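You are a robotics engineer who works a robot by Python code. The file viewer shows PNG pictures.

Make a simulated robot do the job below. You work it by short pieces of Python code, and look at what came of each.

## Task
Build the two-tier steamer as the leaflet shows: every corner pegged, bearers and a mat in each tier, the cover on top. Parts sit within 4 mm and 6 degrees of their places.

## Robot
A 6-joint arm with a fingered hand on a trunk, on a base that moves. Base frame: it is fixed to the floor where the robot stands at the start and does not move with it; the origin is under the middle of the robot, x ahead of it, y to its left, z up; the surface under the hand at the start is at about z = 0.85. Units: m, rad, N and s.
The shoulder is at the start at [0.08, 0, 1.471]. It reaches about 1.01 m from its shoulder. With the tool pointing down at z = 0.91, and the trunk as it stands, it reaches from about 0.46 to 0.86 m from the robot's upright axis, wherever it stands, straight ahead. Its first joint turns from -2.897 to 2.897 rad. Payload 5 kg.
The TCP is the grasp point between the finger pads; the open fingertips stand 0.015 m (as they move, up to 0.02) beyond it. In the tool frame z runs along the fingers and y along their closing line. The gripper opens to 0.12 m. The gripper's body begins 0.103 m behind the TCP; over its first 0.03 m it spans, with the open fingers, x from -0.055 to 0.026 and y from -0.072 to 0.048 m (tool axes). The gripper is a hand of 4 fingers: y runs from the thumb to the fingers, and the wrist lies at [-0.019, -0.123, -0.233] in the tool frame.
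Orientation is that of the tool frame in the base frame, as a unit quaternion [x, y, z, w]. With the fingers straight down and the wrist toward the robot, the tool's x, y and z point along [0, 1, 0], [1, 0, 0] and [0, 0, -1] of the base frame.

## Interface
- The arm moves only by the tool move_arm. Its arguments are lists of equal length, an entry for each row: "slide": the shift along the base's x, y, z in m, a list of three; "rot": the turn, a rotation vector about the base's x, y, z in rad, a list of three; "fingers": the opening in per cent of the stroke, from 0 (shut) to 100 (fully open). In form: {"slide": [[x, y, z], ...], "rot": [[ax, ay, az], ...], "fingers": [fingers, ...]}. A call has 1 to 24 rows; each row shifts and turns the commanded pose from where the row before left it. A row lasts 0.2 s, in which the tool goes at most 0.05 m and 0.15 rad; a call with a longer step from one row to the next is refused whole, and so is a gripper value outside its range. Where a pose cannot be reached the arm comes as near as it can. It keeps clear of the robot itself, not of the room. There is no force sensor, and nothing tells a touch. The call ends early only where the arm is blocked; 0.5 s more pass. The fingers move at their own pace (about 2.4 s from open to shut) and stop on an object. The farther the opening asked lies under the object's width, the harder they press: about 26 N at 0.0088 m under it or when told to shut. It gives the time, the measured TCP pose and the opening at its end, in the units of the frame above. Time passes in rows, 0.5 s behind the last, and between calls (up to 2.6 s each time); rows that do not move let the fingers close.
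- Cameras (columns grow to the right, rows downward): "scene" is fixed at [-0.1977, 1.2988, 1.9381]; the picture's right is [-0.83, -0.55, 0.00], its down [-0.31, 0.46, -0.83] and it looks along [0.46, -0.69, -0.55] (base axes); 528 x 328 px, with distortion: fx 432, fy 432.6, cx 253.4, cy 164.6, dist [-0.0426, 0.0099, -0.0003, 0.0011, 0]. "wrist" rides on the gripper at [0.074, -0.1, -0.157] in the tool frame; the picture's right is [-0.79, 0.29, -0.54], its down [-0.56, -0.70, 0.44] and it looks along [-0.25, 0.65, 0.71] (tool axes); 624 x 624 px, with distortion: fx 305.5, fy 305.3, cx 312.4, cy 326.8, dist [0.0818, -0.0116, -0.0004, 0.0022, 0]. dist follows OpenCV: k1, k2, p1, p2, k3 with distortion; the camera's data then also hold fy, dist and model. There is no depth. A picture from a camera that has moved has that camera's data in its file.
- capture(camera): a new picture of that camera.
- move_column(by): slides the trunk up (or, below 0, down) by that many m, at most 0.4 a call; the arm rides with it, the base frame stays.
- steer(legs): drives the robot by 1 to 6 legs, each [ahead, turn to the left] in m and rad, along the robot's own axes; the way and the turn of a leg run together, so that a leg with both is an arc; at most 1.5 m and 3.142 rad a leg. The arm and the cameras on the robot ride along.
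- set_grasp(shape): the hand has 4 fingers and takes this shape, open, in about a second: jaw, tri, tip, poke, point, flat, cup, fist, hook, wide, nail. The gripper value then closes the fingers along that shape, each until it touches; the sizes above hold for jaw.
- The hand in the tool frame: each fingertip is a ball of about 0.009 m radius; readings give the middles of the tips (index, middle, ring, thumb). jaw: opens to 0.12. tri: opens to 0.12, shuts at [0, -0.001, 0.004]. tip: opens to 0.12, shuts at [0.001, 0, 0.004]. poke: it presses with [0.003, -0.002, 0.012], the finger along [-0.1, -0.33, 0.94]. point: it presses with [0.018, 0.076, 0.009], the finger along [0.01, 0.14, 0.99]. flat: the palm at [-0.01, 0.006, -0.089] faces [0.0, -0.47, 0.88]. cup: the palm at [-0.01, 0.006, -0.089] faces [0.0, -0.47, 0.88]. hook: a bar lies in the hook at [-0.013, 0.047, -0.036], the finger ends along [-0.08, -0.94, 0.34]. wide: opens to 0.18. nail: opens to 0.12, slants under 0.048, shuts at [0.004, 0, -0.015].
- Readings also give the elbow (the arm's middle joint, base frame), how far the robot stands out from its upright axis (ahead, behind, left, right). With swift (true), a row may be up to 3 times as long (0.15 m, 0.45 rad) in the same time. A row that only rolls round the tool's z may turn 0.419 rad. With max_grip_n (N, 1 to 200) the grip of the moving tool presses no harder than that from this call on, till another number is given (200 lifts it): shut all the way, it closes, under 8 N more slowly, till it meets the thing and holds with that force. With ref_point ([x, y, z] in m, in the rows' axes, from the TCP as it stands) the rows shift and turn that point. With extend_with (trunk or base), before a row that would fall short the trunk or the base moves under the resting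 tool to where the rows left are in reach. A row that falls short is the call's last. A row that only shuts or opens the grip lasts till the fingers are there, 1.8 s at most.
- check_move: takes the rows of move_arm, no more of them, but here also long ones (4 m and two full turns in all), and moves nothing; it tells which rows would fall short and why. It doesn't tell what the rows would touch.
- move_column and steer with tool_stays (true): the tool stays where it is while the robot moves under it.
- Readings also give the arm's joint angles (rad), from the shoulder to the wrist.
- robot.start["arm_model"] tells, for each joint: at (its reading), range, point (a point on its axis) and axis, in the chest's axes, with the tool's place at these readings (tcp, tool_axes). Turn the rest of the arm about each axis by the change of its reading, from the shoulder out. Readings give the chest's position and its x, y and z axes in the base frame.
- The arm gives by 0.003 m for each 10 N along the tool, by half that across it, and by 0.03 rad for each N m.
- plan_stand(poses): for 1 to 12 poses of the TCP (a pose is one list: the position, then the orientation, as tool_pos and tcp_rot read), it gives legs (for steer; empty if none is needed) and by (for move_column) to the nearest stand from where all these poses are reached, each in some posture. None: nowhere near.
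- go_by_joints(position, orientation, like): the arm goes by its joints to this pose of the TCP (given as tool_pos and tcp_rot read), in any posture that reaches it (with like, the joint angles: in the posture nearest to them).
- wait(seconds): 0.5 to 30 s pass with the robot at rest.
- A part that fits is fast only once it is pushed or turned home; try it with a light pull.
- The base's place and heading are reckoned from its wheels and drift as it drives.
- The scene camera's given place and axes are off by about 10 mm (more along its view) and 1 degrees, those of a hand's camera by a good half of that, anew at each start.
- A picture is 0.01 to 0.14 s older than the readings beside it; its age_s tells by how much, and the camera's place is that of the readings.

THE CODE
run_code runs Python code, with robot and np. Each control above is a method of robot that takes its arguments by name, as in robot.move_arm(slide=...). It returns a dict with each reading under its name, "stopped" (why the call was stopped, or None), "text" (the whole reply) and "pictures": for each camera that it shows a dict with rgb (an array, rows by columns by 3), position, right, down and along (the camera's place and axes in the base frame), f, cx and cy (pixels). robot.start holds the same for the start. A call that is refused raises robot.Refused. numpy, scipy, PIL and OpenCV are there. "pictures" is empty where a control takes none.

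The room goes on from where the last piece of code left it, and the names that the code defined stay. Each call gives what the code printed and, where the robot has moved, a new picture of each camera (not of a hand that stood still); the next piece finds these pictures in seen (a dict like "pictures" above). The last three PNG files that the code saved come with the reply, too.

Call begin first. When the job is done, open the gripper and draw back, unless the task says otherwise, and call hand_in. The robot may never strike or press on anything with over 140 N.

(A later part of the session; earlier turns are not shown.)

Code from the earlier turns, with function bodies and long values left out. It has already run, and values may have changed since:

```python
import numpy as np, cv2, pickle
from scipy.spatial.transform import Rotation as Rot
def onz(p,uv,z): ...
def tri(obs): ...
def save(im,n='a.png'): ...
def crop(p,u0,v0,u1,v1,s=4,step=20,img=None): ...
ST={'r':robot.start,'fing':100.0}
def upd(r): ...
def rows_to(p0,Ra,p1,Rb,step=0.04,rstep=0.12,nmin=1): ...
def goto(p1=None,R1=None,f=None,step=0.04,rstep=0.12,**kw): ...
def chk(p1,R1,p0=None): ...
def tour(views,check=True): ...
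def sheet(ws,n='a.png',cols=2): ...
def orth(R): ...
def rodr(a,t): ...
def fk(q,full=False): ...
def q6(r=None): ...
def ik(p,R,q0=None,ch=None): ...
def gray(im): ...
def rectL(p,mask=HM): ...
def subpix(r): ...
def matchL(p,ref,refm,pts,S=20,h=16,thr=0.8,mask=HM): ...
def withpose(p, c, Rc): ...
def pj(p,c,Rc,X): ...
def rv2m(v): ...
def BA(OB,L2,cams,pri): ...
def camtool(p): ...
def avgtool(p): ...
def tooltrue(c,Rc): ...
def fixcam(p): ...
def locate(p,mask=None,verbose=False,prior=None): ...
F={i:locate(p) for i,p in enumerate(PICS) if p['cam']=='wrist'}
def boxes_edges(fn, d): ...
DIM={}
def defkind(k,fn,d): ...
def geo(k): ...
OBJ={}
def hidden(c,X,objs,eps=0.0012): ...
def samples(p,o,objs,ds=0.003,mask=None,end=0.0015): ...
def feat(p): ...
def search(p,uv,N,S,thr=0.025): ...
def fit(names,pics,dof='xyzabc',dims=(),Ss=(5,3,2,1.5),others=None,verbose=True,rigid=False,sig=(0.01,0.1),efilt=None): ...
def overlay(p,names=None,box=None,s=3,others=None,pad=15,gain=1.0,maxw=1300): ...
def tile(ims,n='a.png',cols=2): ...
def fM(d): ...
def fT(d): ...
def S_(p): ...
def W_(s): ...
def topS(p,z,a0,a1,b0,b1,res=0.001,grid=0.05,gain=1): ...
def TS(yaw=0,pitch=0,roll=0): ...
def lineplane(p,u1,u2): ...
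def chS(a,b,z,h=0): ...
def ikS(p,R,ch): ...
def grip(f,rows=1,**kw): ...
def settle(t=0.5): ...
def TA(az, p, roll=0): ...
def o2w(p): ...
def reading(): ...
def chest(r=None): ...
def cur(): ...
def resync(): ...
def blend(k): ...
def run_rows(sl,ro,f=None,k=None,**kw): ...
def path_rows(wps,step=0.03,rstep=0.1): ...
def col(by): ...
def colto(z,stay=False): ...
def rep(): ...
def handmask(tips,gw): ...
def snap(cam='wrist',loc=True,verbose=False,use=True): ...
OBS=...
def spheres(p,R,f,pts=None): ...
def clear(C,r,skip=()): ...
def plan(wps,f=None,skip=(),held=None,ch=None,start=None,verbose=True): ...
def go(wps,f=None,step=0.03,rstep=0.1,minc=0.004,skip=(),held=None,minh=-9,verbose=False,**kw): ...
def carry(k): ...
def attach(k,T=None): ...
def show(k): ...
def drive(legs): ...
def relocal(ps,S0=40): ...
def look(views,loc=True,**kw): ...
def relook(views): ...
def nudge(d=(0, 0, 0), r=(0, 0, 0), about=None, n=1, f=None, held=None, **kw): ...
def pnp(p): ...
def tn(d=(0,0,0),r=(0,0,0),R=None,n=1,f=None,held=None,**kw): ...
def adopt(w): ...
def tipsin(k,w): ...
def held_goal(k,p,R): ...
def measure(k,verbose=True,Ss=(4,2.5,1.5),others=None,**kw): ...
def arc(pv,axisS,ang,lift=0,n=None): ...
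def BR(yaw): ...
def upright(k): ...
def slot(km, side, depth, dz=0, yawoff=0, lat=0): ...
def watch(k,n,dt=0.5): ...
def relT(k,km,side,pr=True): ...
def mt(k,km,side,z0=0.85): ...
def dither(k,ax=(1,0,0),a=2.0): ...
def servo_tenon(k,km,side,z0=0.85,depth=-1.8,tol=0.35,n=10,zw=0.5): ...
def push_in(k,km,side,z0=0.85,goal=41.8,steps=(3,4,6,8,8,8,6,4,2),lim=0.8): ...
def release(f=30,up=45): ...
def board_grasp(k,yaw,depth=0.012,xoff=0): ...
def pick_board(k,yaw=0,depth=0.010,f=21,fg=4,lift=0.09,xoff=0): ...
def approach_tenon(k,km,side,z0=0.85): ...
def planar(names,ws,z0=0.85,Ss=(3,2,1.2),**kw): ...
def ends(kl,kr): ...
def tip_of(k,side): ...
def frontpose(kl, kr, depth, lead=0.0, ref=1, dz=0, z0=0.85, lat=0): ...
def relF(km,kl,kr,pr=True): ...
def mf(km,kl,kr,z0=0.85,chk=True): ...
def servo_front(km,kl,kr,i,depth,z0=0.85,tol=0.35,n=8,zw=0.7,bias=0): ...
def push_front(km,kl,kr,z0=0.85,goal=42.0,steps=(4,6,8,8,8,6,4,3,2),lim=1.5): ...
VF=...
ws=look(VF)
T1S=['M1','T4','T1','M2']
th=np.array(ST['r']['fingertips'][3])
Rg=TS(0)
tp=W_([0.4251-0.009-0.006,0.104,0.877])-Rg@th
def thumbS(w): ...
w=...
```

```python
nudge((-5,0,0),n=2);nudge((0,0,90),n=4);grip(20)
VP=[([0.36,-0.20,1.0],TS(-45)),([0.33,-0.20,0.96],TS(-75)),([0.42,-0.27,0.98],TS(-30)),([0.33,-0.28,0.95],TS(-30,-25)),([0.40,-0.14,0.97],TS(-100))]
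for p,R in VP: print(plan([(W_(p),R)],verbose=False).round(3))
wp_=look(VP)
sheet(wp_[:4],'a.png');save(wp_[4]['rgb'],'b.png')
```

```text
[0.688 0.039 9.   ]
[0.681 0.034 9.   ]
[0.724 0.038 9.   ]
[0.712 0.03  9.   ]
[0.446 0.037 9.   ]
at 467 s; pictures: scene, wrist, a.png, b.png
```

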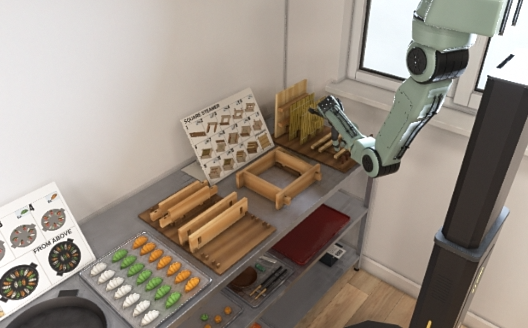

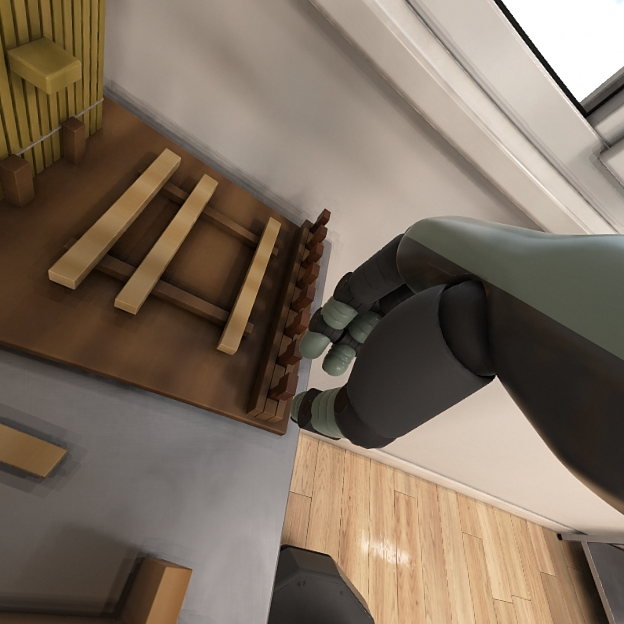

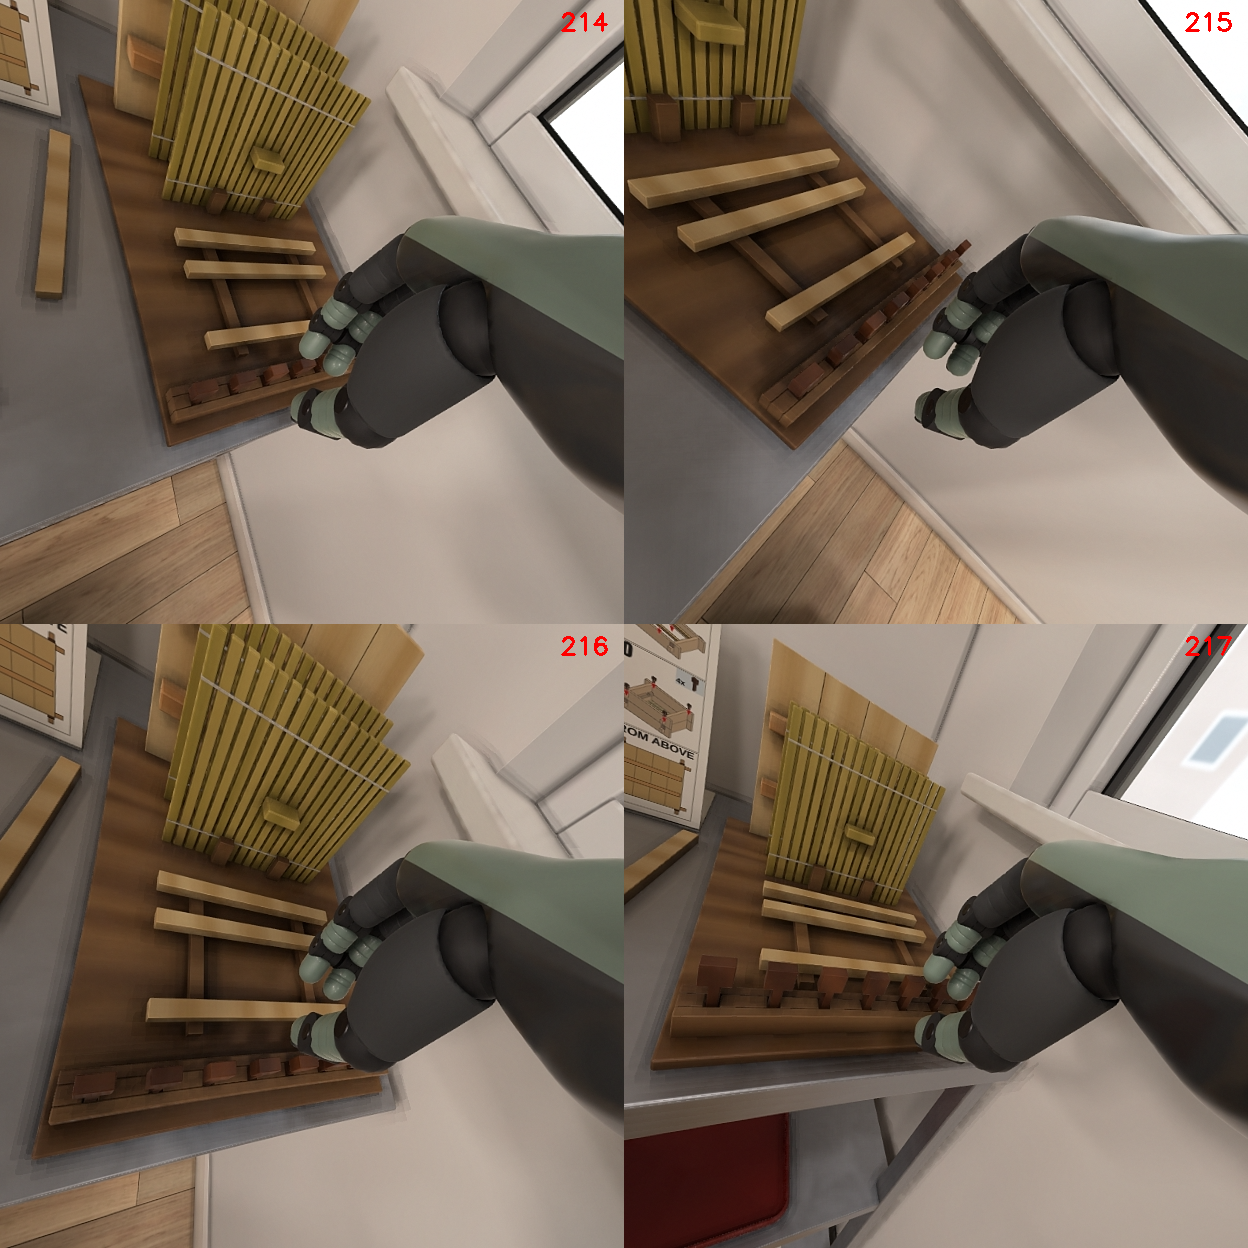

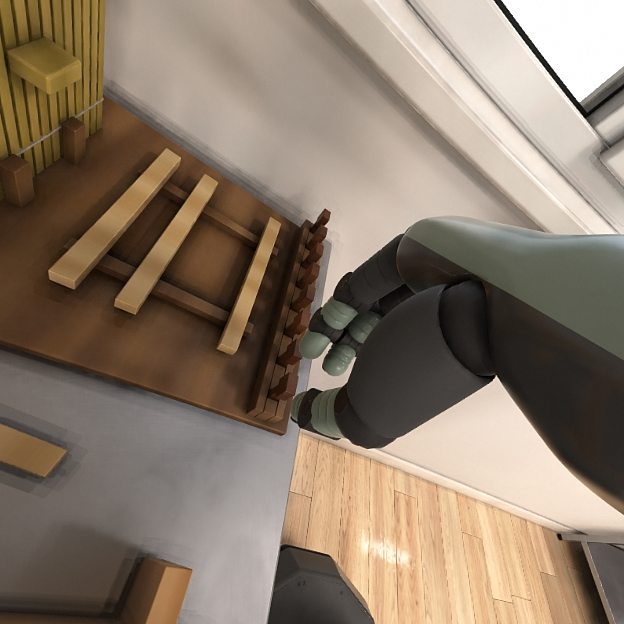

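```python
G=lambda p,g=0.6:(255*(p['rgb']/255.)**g).astype(np.uint8)
a,b,c,d,e=wp_
tile([crop(d,40,310,300,430,s=5,img=G(d)),crop(c,40,410,300,510,s=5,img=G(c))],'a.png',cols=1)
tile([crop(e,230,190,350,440,s=4,img=G(e)),crop(b,120,230,360,440,s=4,img=G(b))],'b.png')
x=tri([(d,(77,332)),(c,(77,449.5))]);print(S_(x[0]),x[1])
x=tri([(d,(113,334.5)),(c,(116,447))]);print(S_(x[0]),x[1])
```

```text
[ 0.3987 -0.1508  0.9107] [0.03, 0.03]
[ 0.3978 -0.1684  0.9122] [0.43, 0.48]
at 467 s; pictures: a.png, b.png
```

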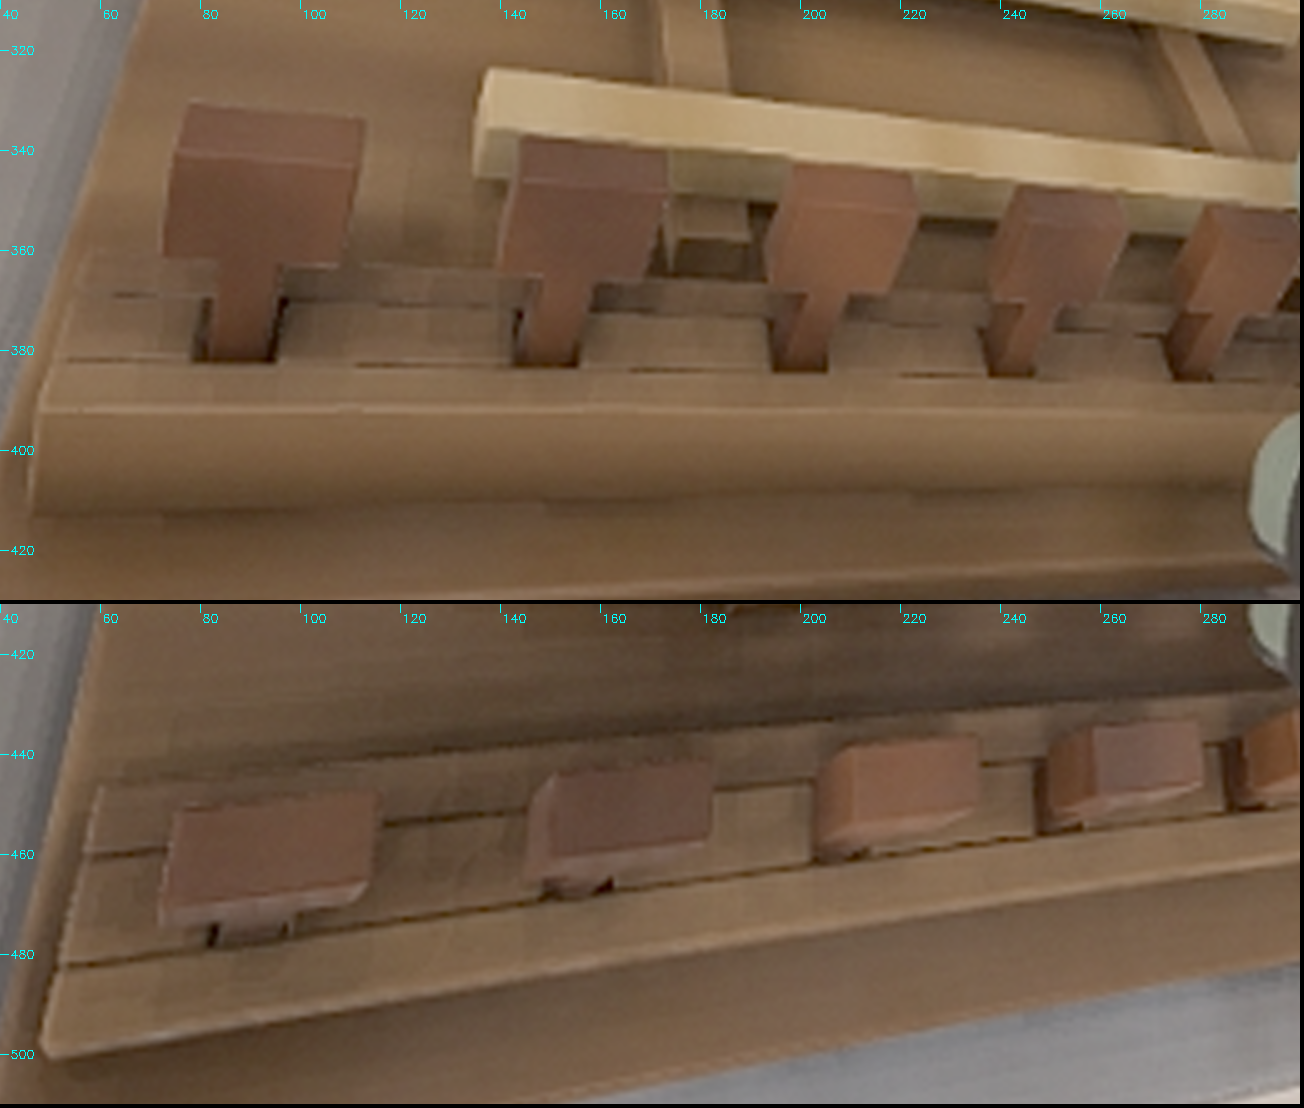

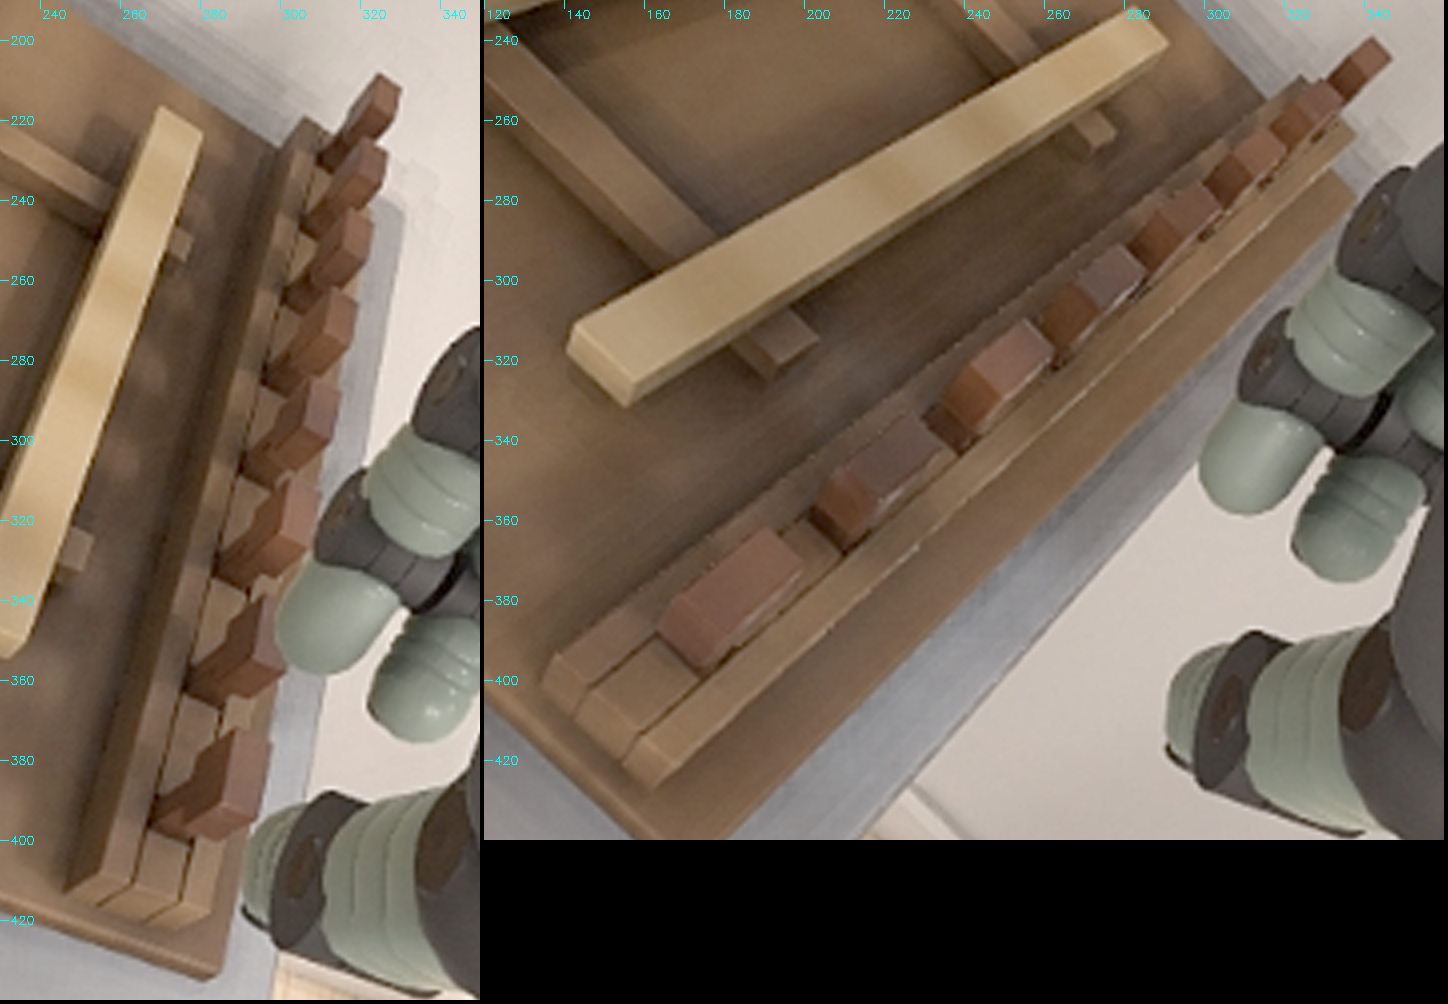

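```python
def fP(d):
    hw,t,hh,sw,L=[d[k] for k in 'hw t hh sw L'.split()]
    return [[-hw/2,hw/2,-t/2,t/2,-hh,0],[-sw/2,sw/2,-t/2,t/2,-L,-hh]],[]
defkind('P',fP,dict(hw=0.018,t=0.010,hh=0.016,sw=0.006,L=0.052,r=0.0))
def fbox(d): return [[-d['L']/2,d['L']/2,-d['W']/2,d['W']/2,0,d['H']]],[]
defkind('rail',fbox,dict(L=0.28,W=0.027,H=0.022,r=0.0));defkind('B',fbox,dict(L=0.192,W=0.016,H=0.010,r=0.0))
OBJ['rail']=dict(k='rail',p=W_([0.3935,-0.282,0.86]),R=BR(90))
for i in range(8):OBJ['P%d'%(i+1)]=dict(k='P',p=W_([0.3935,-0.1596-0.035*i,0.912]),R=BR(90))
PN=['P%d'%(i+1) for i in range(8)]
print(S_(onz(F[13],[(16,500),(70,506),(116,512),(158,517),(195,522),(228,527)],0.912)))
fit('rail',wp_,dof='xy',dims=[('rail',k) for k in 'WH'],Ss=(4,3,2))
fit(PN,wp_+[F[13],F[12]],dof='xyz',Ss=(4,3,2),others=['rail'])
fit(PN,wp_+[F[13],F[12]],dof='xyzabc',dims=[('P',k) for k in 'hw t hh sw'.split()],Ss=(2,1.5,1.2),others=['rail'],sig=(0.005,0.02))
tile([overlay(d,PN+['rail'],s=4,gain=1.6),overlay(b,PN+['rail'],s=3,gain=1.6)],cols=1)
```

```text
[[ 0.3929 -0.2306  0.912 ]
 [ 0.3929 -0.2655  0.912 ]
 [ 0.3926 -0.2996  0.912 ]
 [ 0.3928 -0.3343  0.912 ]
 [ 0.3928 -0.3686  0.912 ]
 [ 0.3927 -0.4024  0.912 ]]
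fit n 445 med 0.289 inl 0.76 sd [0.08 0.13]
  rail S [ 392.7 -282.5  860. ] zyx [90.  0.  0.]
{'rail.W': np.float64(27.63), 'rail.H': np.float64(19.96)}
fit n 1953 med 0.247 inl 0.76 sd [0.12 0.12 0.26]
  P1 S [ 392.6 -159.6  913. ] zyx [90.  0.  0.]
  P2 S [ 392.8 -194.6  913.1] zyx [90.  0.  0.]
  P3 S [ 392.6 -229.7  913.3] zyx [90.  0.  0.]
  P4 S [ 392.7 -264.6  913.4] zyx [90.  0.  0.]
  P5 S [ 392.7 -299.8  913.5] zyx [90.  0.  0.]
  P6 S [ 392.6 -334.8  913.4] zyx [90.  0.  0.]
  P7 S [ 392.5 -370.1  913.6] zyx [90.  0.  0.]
  P8 S [ 392.9 -404.4  913.9] zyx [90.  0.  0.]
fit n 1623 med 0.173 inl 0.91 sd [0.18 0.17 0.36 0.54 0.74 0.85]
  P1 S [ 392.5 -159.8  913.3] zyx [89.94 -0.28 -0.55]
  P2 S [ 392.8 -194.6  913.4] zyx [90.22 -0.11 -0.28]
  P3 S [ 392.7 -229.6  913.6] zyx [89.83  0.17 -0.07]
  P4 S [ 392.6 -264.7  913.6] zyx [89.75 -0.09 -0.7 ]
  P5 S [ 392.7 -299.9  913.8] zyx [89.32 -0.46 -0.23]
  P6 S [ 392.6 -335.   913.5] zyx [89.68 -0.38 -0.07]
  P7 S [ 392.6 -370.1  913.8] zyx [89.29  0.01  0.33]
  P8 S [ 392.8 -404.5  914.1] zyx [90.09  0.03  0.07]
{'P.hw': np.float64(17.57), 'P.t': np.float64(9.63), 'P.hh': np.float64(17.59), 'P.sw': np.float64(6.14)}
at 467 s; pictures: a.png
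```

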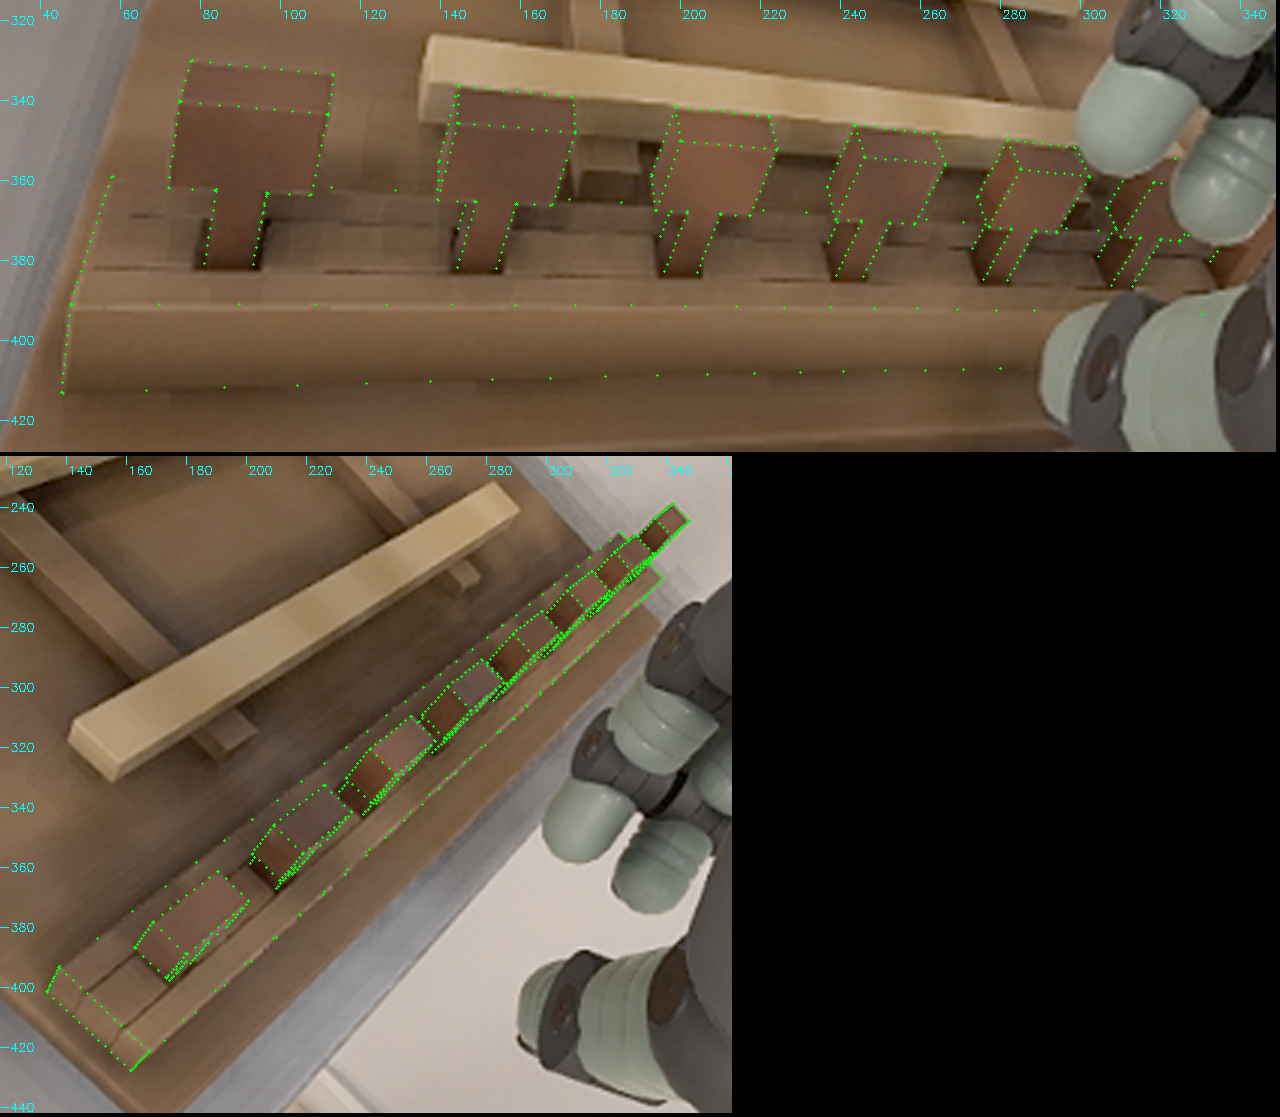

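```python
DIM['P'].update(hw=0.0176,t=0.0097,hh=0.0177,sw=0.006,L=0.0535)
for k in PN: OBJ[k]['R']=BR(90)
OBS.pop('pegs')
upd(robot.set_grasp(shape='tip'));ST['fing']=100;grip(22)
def peg_grasp(k,tilt=22,depth=0.007):
    R=TS(0,0,-tilt);return OBJ[k]['p']-[0,0,depth]-R@[0.0005,0,0.004],R
gp,Rg=peg_grasp('P1');print(S_(Rg[:,2]))
go([(gp+[0,0,0.07],Rg),(gp+[0,0,0.03],Rg)],verbose=True);settle();w=snap();adopt(w);p0=OBJ['P1']['p'].copy()
fit(['P1','P2','P3'],[w],dof='xy',rigid=True,Ss=(3,2,1.2),others=['rail'])
i1=overlay(w,['P1','P2'],box=(220,320,380,460),s=5,gain=1.6)
gp,Rg=peg_grasp('P1');go([(gp,Rg)],skip=PN+['rail'],step=0.008,k=0);settle();w=snap();tipsin('P1',w)
i2=crop(w,220,320,380,460,s=5,img=G(w))
tile([i1,i2])
```

```text
[ 0.     -0.3746 -0.9272]
  plan [ 393. -159.  980.] marg 0.48 dq 0.11 clear 45 ('P1', 3)
  plan [ 393. -159.  940.] marg 0.88 dq 0.06 clear 17 ('P1', 0)
fit n 64 med 0.161 inl 0.98 sd [0.28 0.51]
  P1 S [ 392.7 -160.5  913.3] zyx [90.  0.  0.]
  P2 S [ 392.9 -195.3  913.4] zyx [90.  0.  0.]
  P3 S [ 392.9 -230.3  913.6] zyx [90.  0.  0.]
tips in P1 [array([  0.2, -22.9,  -8.7]), array([11.7,  3.6, 51.8]), array([-5. ,  7.4, 69.6]), array([ 0.1, 22.3, -6.6])]
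at 477 s; pictures: scene, wrist, a.png
```

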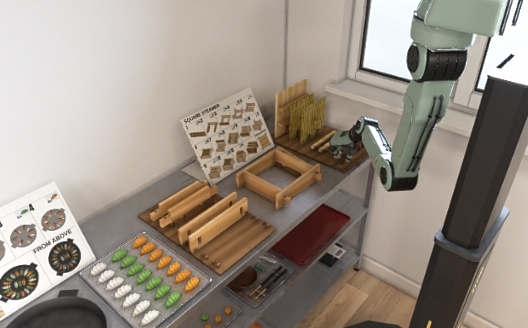

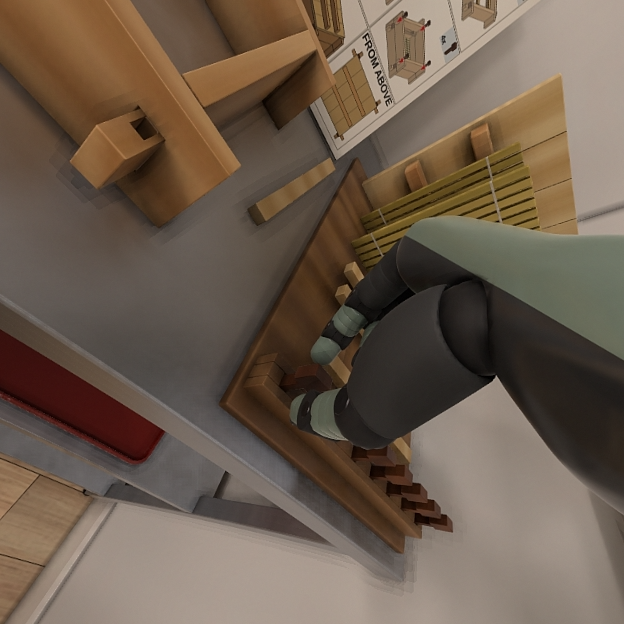

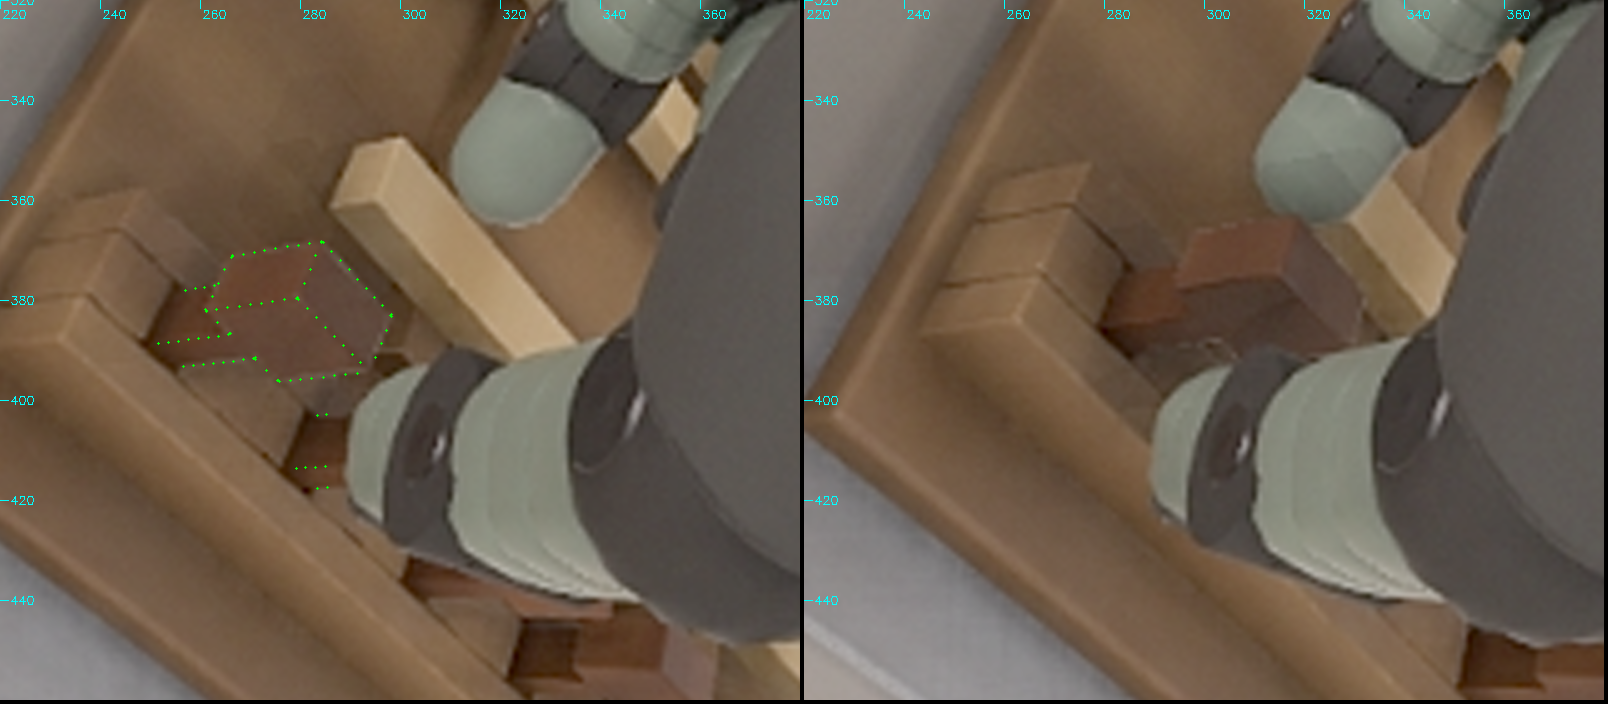

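```python
grip(2,max_grip_n=200);grip(2,3);settle();wa=snap();tipsin('P1',wa);attach('P1',(wa['T'],wa['TR']));adopt(wa);rep()
nudge((0,0,28),n=7,held='P1');nudge((0,0,25),n=3,held='P1')
go([(W_([0.38,-0.09,0.97]),None)],held='P1');settle();w=snap();carry('P1');rep()
tile([crop(wa,220,320,380,460,s=5,img=G(wa)),crop(w,220,320,380,460,s=5,img=G(w)),overlay(w,'P1',box=(220,320,380,460),s=5,gain=1.6)])
```

```text
tips in P1 [array([  1.4, -13.7,  -8.3]), array([16.7,  2.8, 65.5]), array([ 0.3,  5.2, 81.3]), array([ 0. , 10.7, -6.1])]
t 480.3 S [ 393.6 -158.6  911.4] rv [-21.82  -0.02  -0.25] w 0.0065 q [ 0.768  0.084  1.545  0.264 -0.934 -0.984] cz 1.5567 stop None
t 484.9 S [379.7 -89.  970.4] rv [-21.83  -0.15   0.16] w 0.0052 q [ 0.66  -0.049  1.869  0.164 -1.1   -0.824] cz 1.5567 stop None
at 485 s; pictures: scene, wrist, a.png
```

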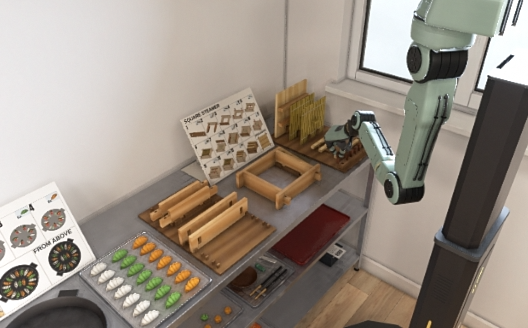

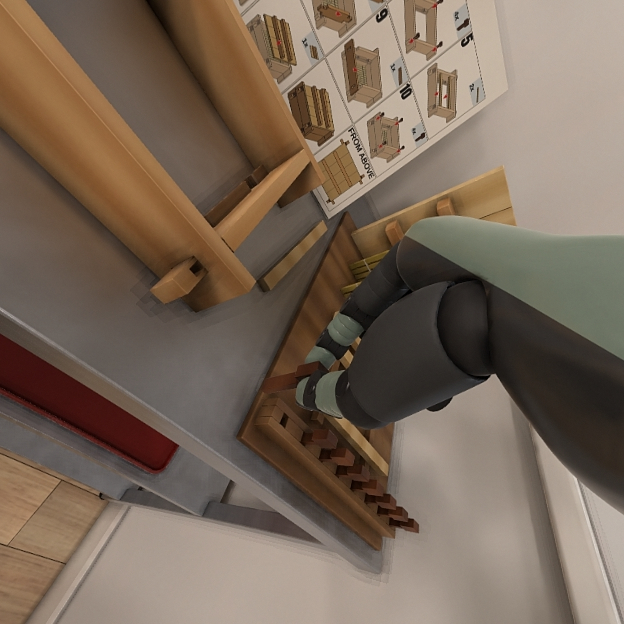

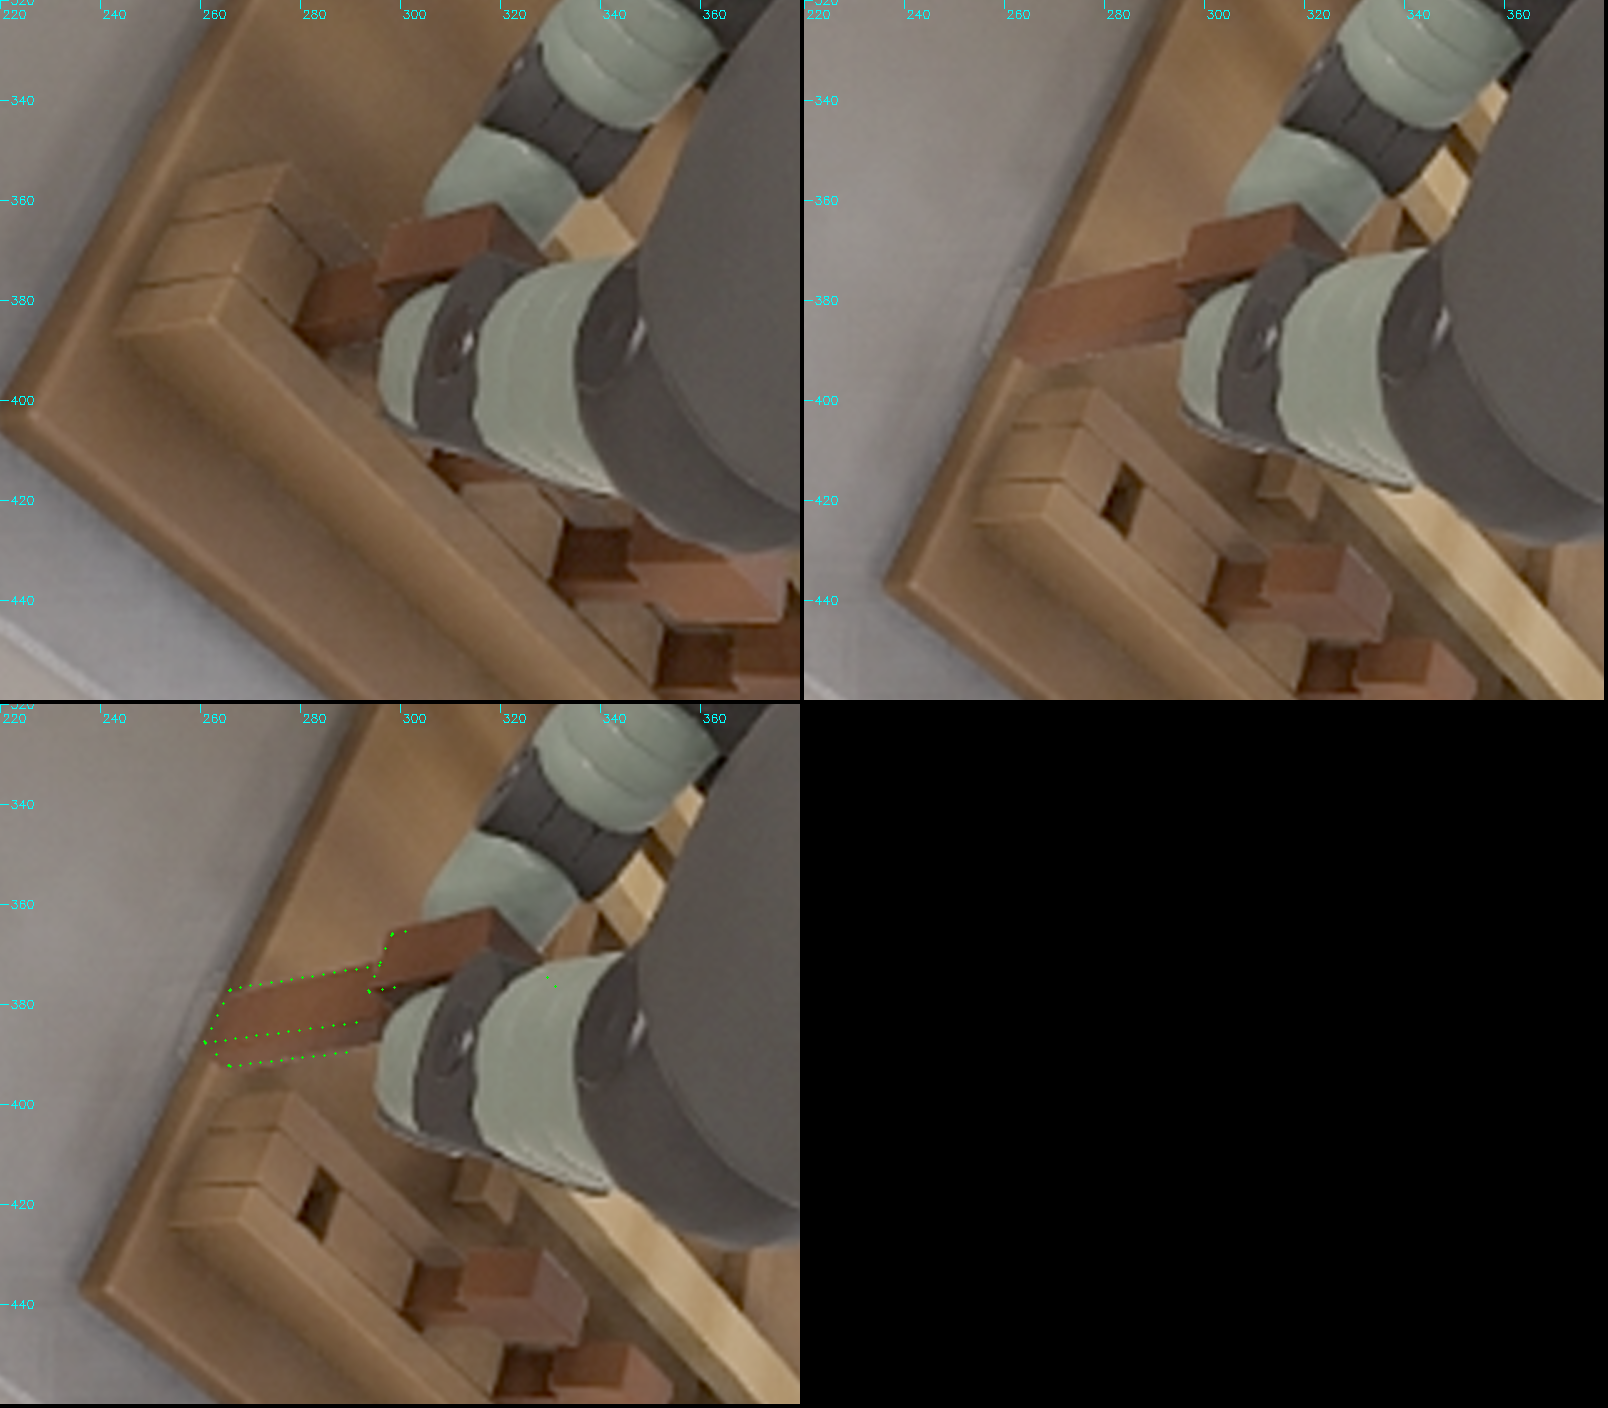

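```python
def warm_mask(w):
    a=cv2.GaussianBlur(w['rgb'].astype(np.float32),(0,0),0.6);cold=((a[...,0]-a[...,2])<0.27*a[...,0])|(a[...,1]>0.95*a[...,0])
    m=(cold&(w['mask']>0)).astype(np.uint8);m=cv2.dilate(m,np.ones((3,3),np.uint8));big=w['mask'].copy();big[350:400,255:322]=0
    return m|big
def fit_peg(k,w,verbose=True,Ss=(3,2,1.2),zsig=0.0003):
    o=OBJ[k];hp,hR=o['hp'].copy(),o['hR'].copy();o['p']=w['T']+w['TR']@hp;o['R']=w['TR']@hR
    q=dict(w);q['mask']=warm_mask(w)
    fit(k,[q],dof='xyabc',Ss=Ss,others=[n for n in OBJ if n[0] in 'MT'],verbose=False,sig=(0.001,0.04))
    attach(k,(w['T'],w['TR']))
    if verbose:print('  peg in-hand change',((o['hp']-hp)*1e3).round(2),'ang',Rot.from_matrix(BR(90).T@o['R']).as_euler('xyz',degrees=True).round(1),'nL',w['nL'])
    return q
go([(W_([0.36,0.0,0.99]),None),(W_([0.355,0.32,0.99]),None),(W_([0.355,0.32,0.95]),None)],held='P1',verbose=True);settle();w=snap();q=fit_peg('P1',w)
tile([crop(w,240,345,340,415,s=8,img=G(w)),overlay(q,'P1',box=(240,345,340,415),s=8,gain=1.6)])
```

```text
plan [360.   0. 990.] marg 0.49 dq 0.05 clear 61 ('M2', 0) held 50 T1
  plan [355. 320. 990.] marg 0.42 dq 0.07 clear 78 ('M2', 0) held 56 T1
  plan [355. 320. 950.] marg 0.56 dq 0.05 clear 74 ('lrack', 0) held 40 lrack
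  peg in-hand change [ 0.99  2.15 -0.39] ang [1.8 1.4 0.4] nL 59
at 489 s; pictures: scene, wrist, a.png
```

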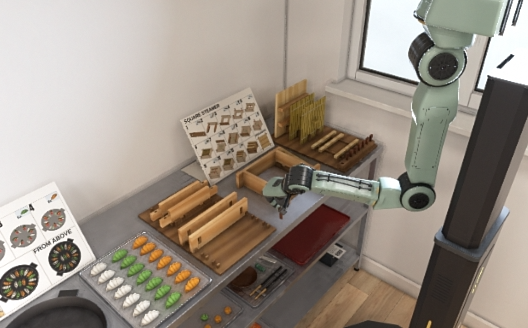

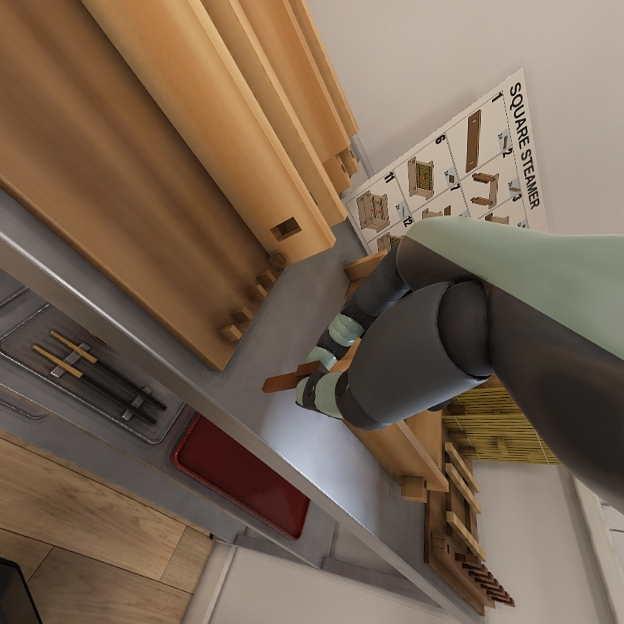

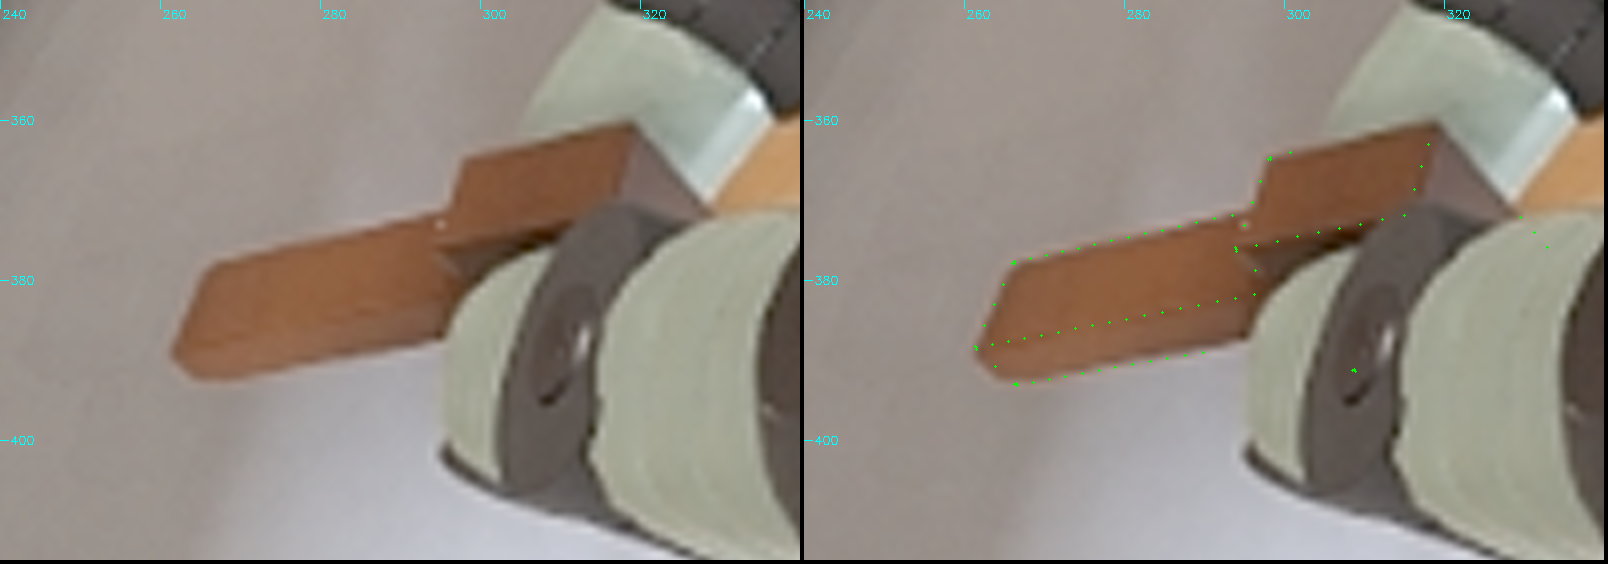

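```python
def hole(kt,end):
    o=OBJ[kt];s=end*np.sign(S_(o['R'][:,0])[0]);return o['p']+o['R']@[s*0.1178,0,0.0493]
def peg_goal(kt,end,dz,da=0):
    o=OBJ[kt];x=o['R'][:,0]*np.sign(S_(o['R'][:,0])[0]);x[2]=0;x/=np.linalg.norm(x);R=np.c_[np.cross([0,0,1],x),-x,[0,0,1]]
    return hole(kt,end)+[0,0,dz+0.0535]+x*da,R
def peg_err(k,kt,end):
    o=OBJ[k];h=hole(kt,end);tip=o['p']+o['R']@[0,0,-0.0535];e=S_(tip-h)*1e3
    print('  tip-hole',e.round(2),'ang',Rot.from_matrix(peg_goal(kt,end,0)[1].T@o['R']).as_euler('xyz',degrees=True).round(1));return e
def mp(k,kt,end,frame=(),z0=0.85):
    settle();w=snap();adopt(w);q=fit_peg(k,w)
    if frame:
        b=hole(kt,end);fit(list(frame),[w],dof='xy',rigid=True,Ss=(2.5,1.5),verbose=False,near=(b,0.05,0.4),sig=(0.001,0.01));print('  hole moved',(S_(hole(kt,end)-b)*1e3).round(2))
    return q,peg_err(k,kt,end)
adopt(w)
go([(W_([0.38,0.28,0.975]),None),held_goal('P1',*peg_goal('T4',-1,0.022,da=-0.003))],held='P1',verbose=True,minh=0.001)
go([held_goal('P1',*peg_goal('T4',-1,0.004,da=-0.002))],held='P1',step=0.006,k=0)
q,e=mp('P1','T4',-1,T1S)
save(overlay(q,['P1','T4','M2'],box=(210,320,350,450),s=8,gain=1.5))
```

```text
plan [380. 280. 975.] marg 0.59 dq 0.05 clear 65 ('M2', 3) held 53 lrack
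  plan [419. 207. 972.] marg 0.59 dq 0.05 clear 37 ('M2', 0) held 4 M2
  peg in-hand change [-0.1  -0.08  0.04] ang [-0.3  0.5  0.3] nL 97
  hole moved [-0.48  0.03  0.  ]
  tip-hole [-1.3  -1.03  3.4 ] ang [-0.3  0.5  0.8]
at 492 s; pictures: scene, wrist, a.png
```

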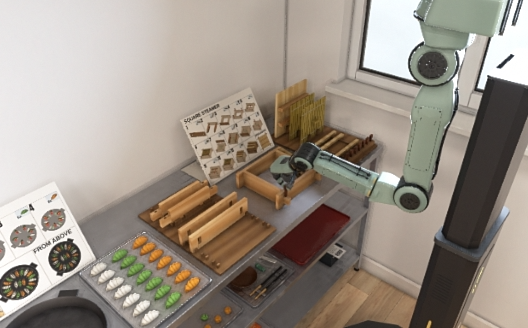

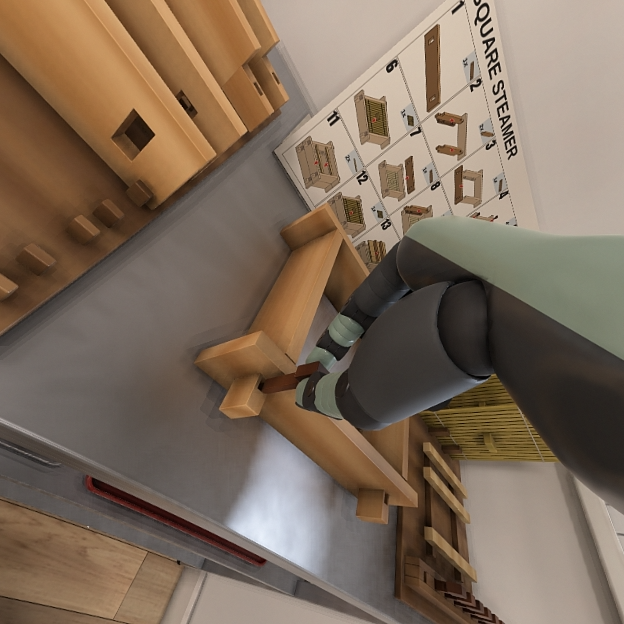

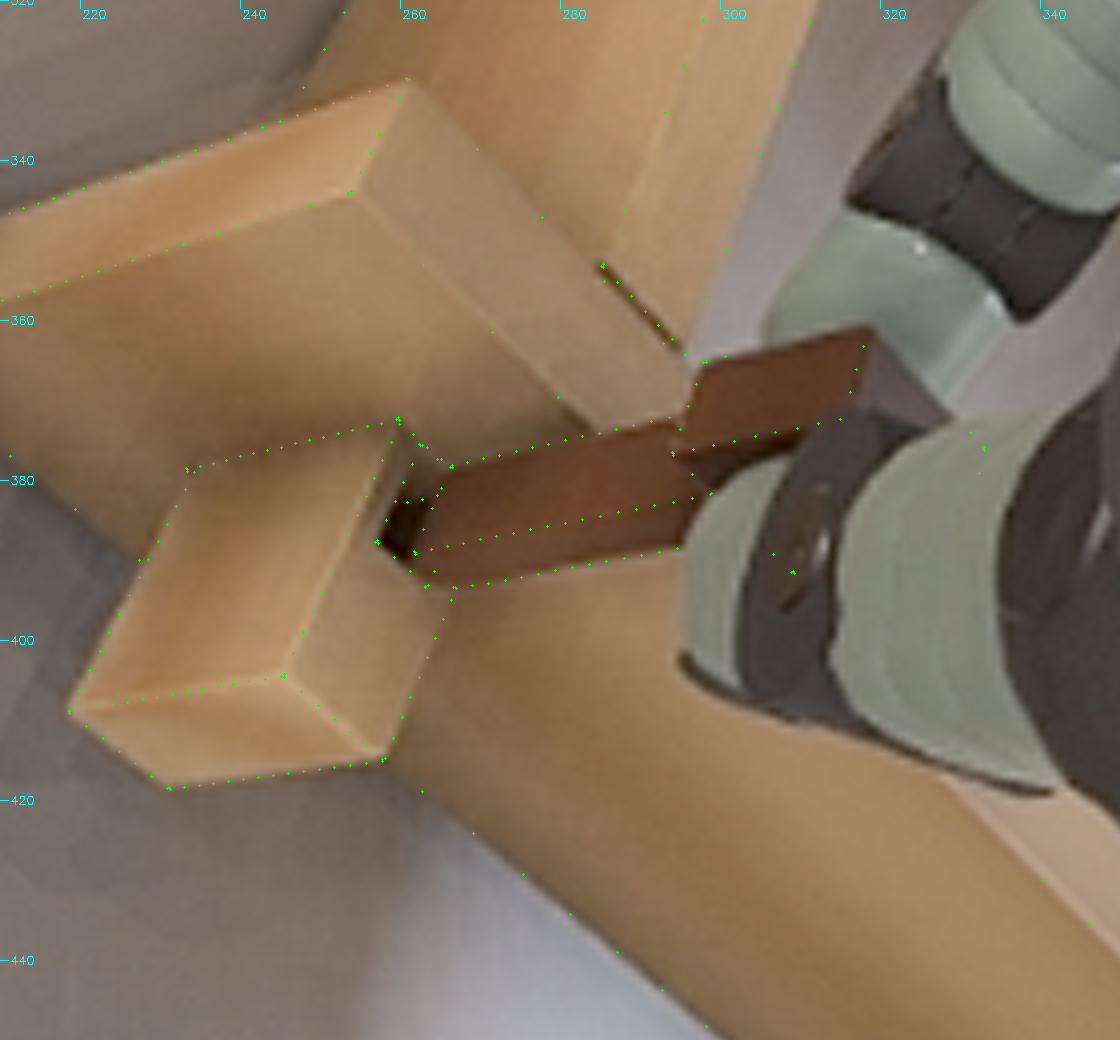

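```python
def servo_peg(k,kt,end,frame,dz=1.5,tol=(0.35,0.4),n=8,abias=0.0):
    for it in range(n):
        q,e=mp(k,kt,end,frame);e=e-[abias*-end,0,dz]
        if abs(e[0])<tol[0] and abs(e[1])<tol[1] and abs(e[2])<1.0:return True,q
        d=-e*0.9;d[np.abs(e)<[tol[0],tol[1],0.7]]=0
        nudge(d,held=k,n=2)
    return False,q
ok,q=servo_peg('P1','T4',-1,T1S)
ims=[overlay(q,['P1'],box=(230,340,340,430),s=6,gain=1.5)]
if ok:
    nudge((0,0,-4),held='P1',n=4);q,e=mp('P1','T4',-1);rep();ims.append(overlay(q,['P1'],box=(230,340,340,430),s=6,gain=1.5))
tile(ims)
```

```text
peg in-hand change [ 0.01 -0.21 -0.01] ang [-0.2  0.6  0.7] nL 96
  hole moved [-0.01 -0.07  0.  ]
  tip-hole [-1.66 -1.09  3.54] ang [-0.2  0.6  1.2]
  peg in-hand change [-0.1   0.37  0.05] ang [-0.3  0.6  1.2] nL 98
  hole moved [ 0.01 -0.03  0.  ]
  tip-hole [-0.06 -0.18  1.67] ang [-0.3  0.6  1.7]
  peg in-hand change [-0.36  0.92  0.17] ang [ 3.2 -0.5  0.8] nL 97
  tip-hole [-1.09  0.74 -0.74] ang [ 3.2 -0.5  1.4]
t 496.1 S [422.6 207.7 949.7] rv [-20.62  -2.14  -1.27] w 0.006 q [-0.236 -0.136  1.885 -0.482 -1.148  0.187] cz 1.5567 stop None
at 496 s; pictures: scene, wrist, a.png
```

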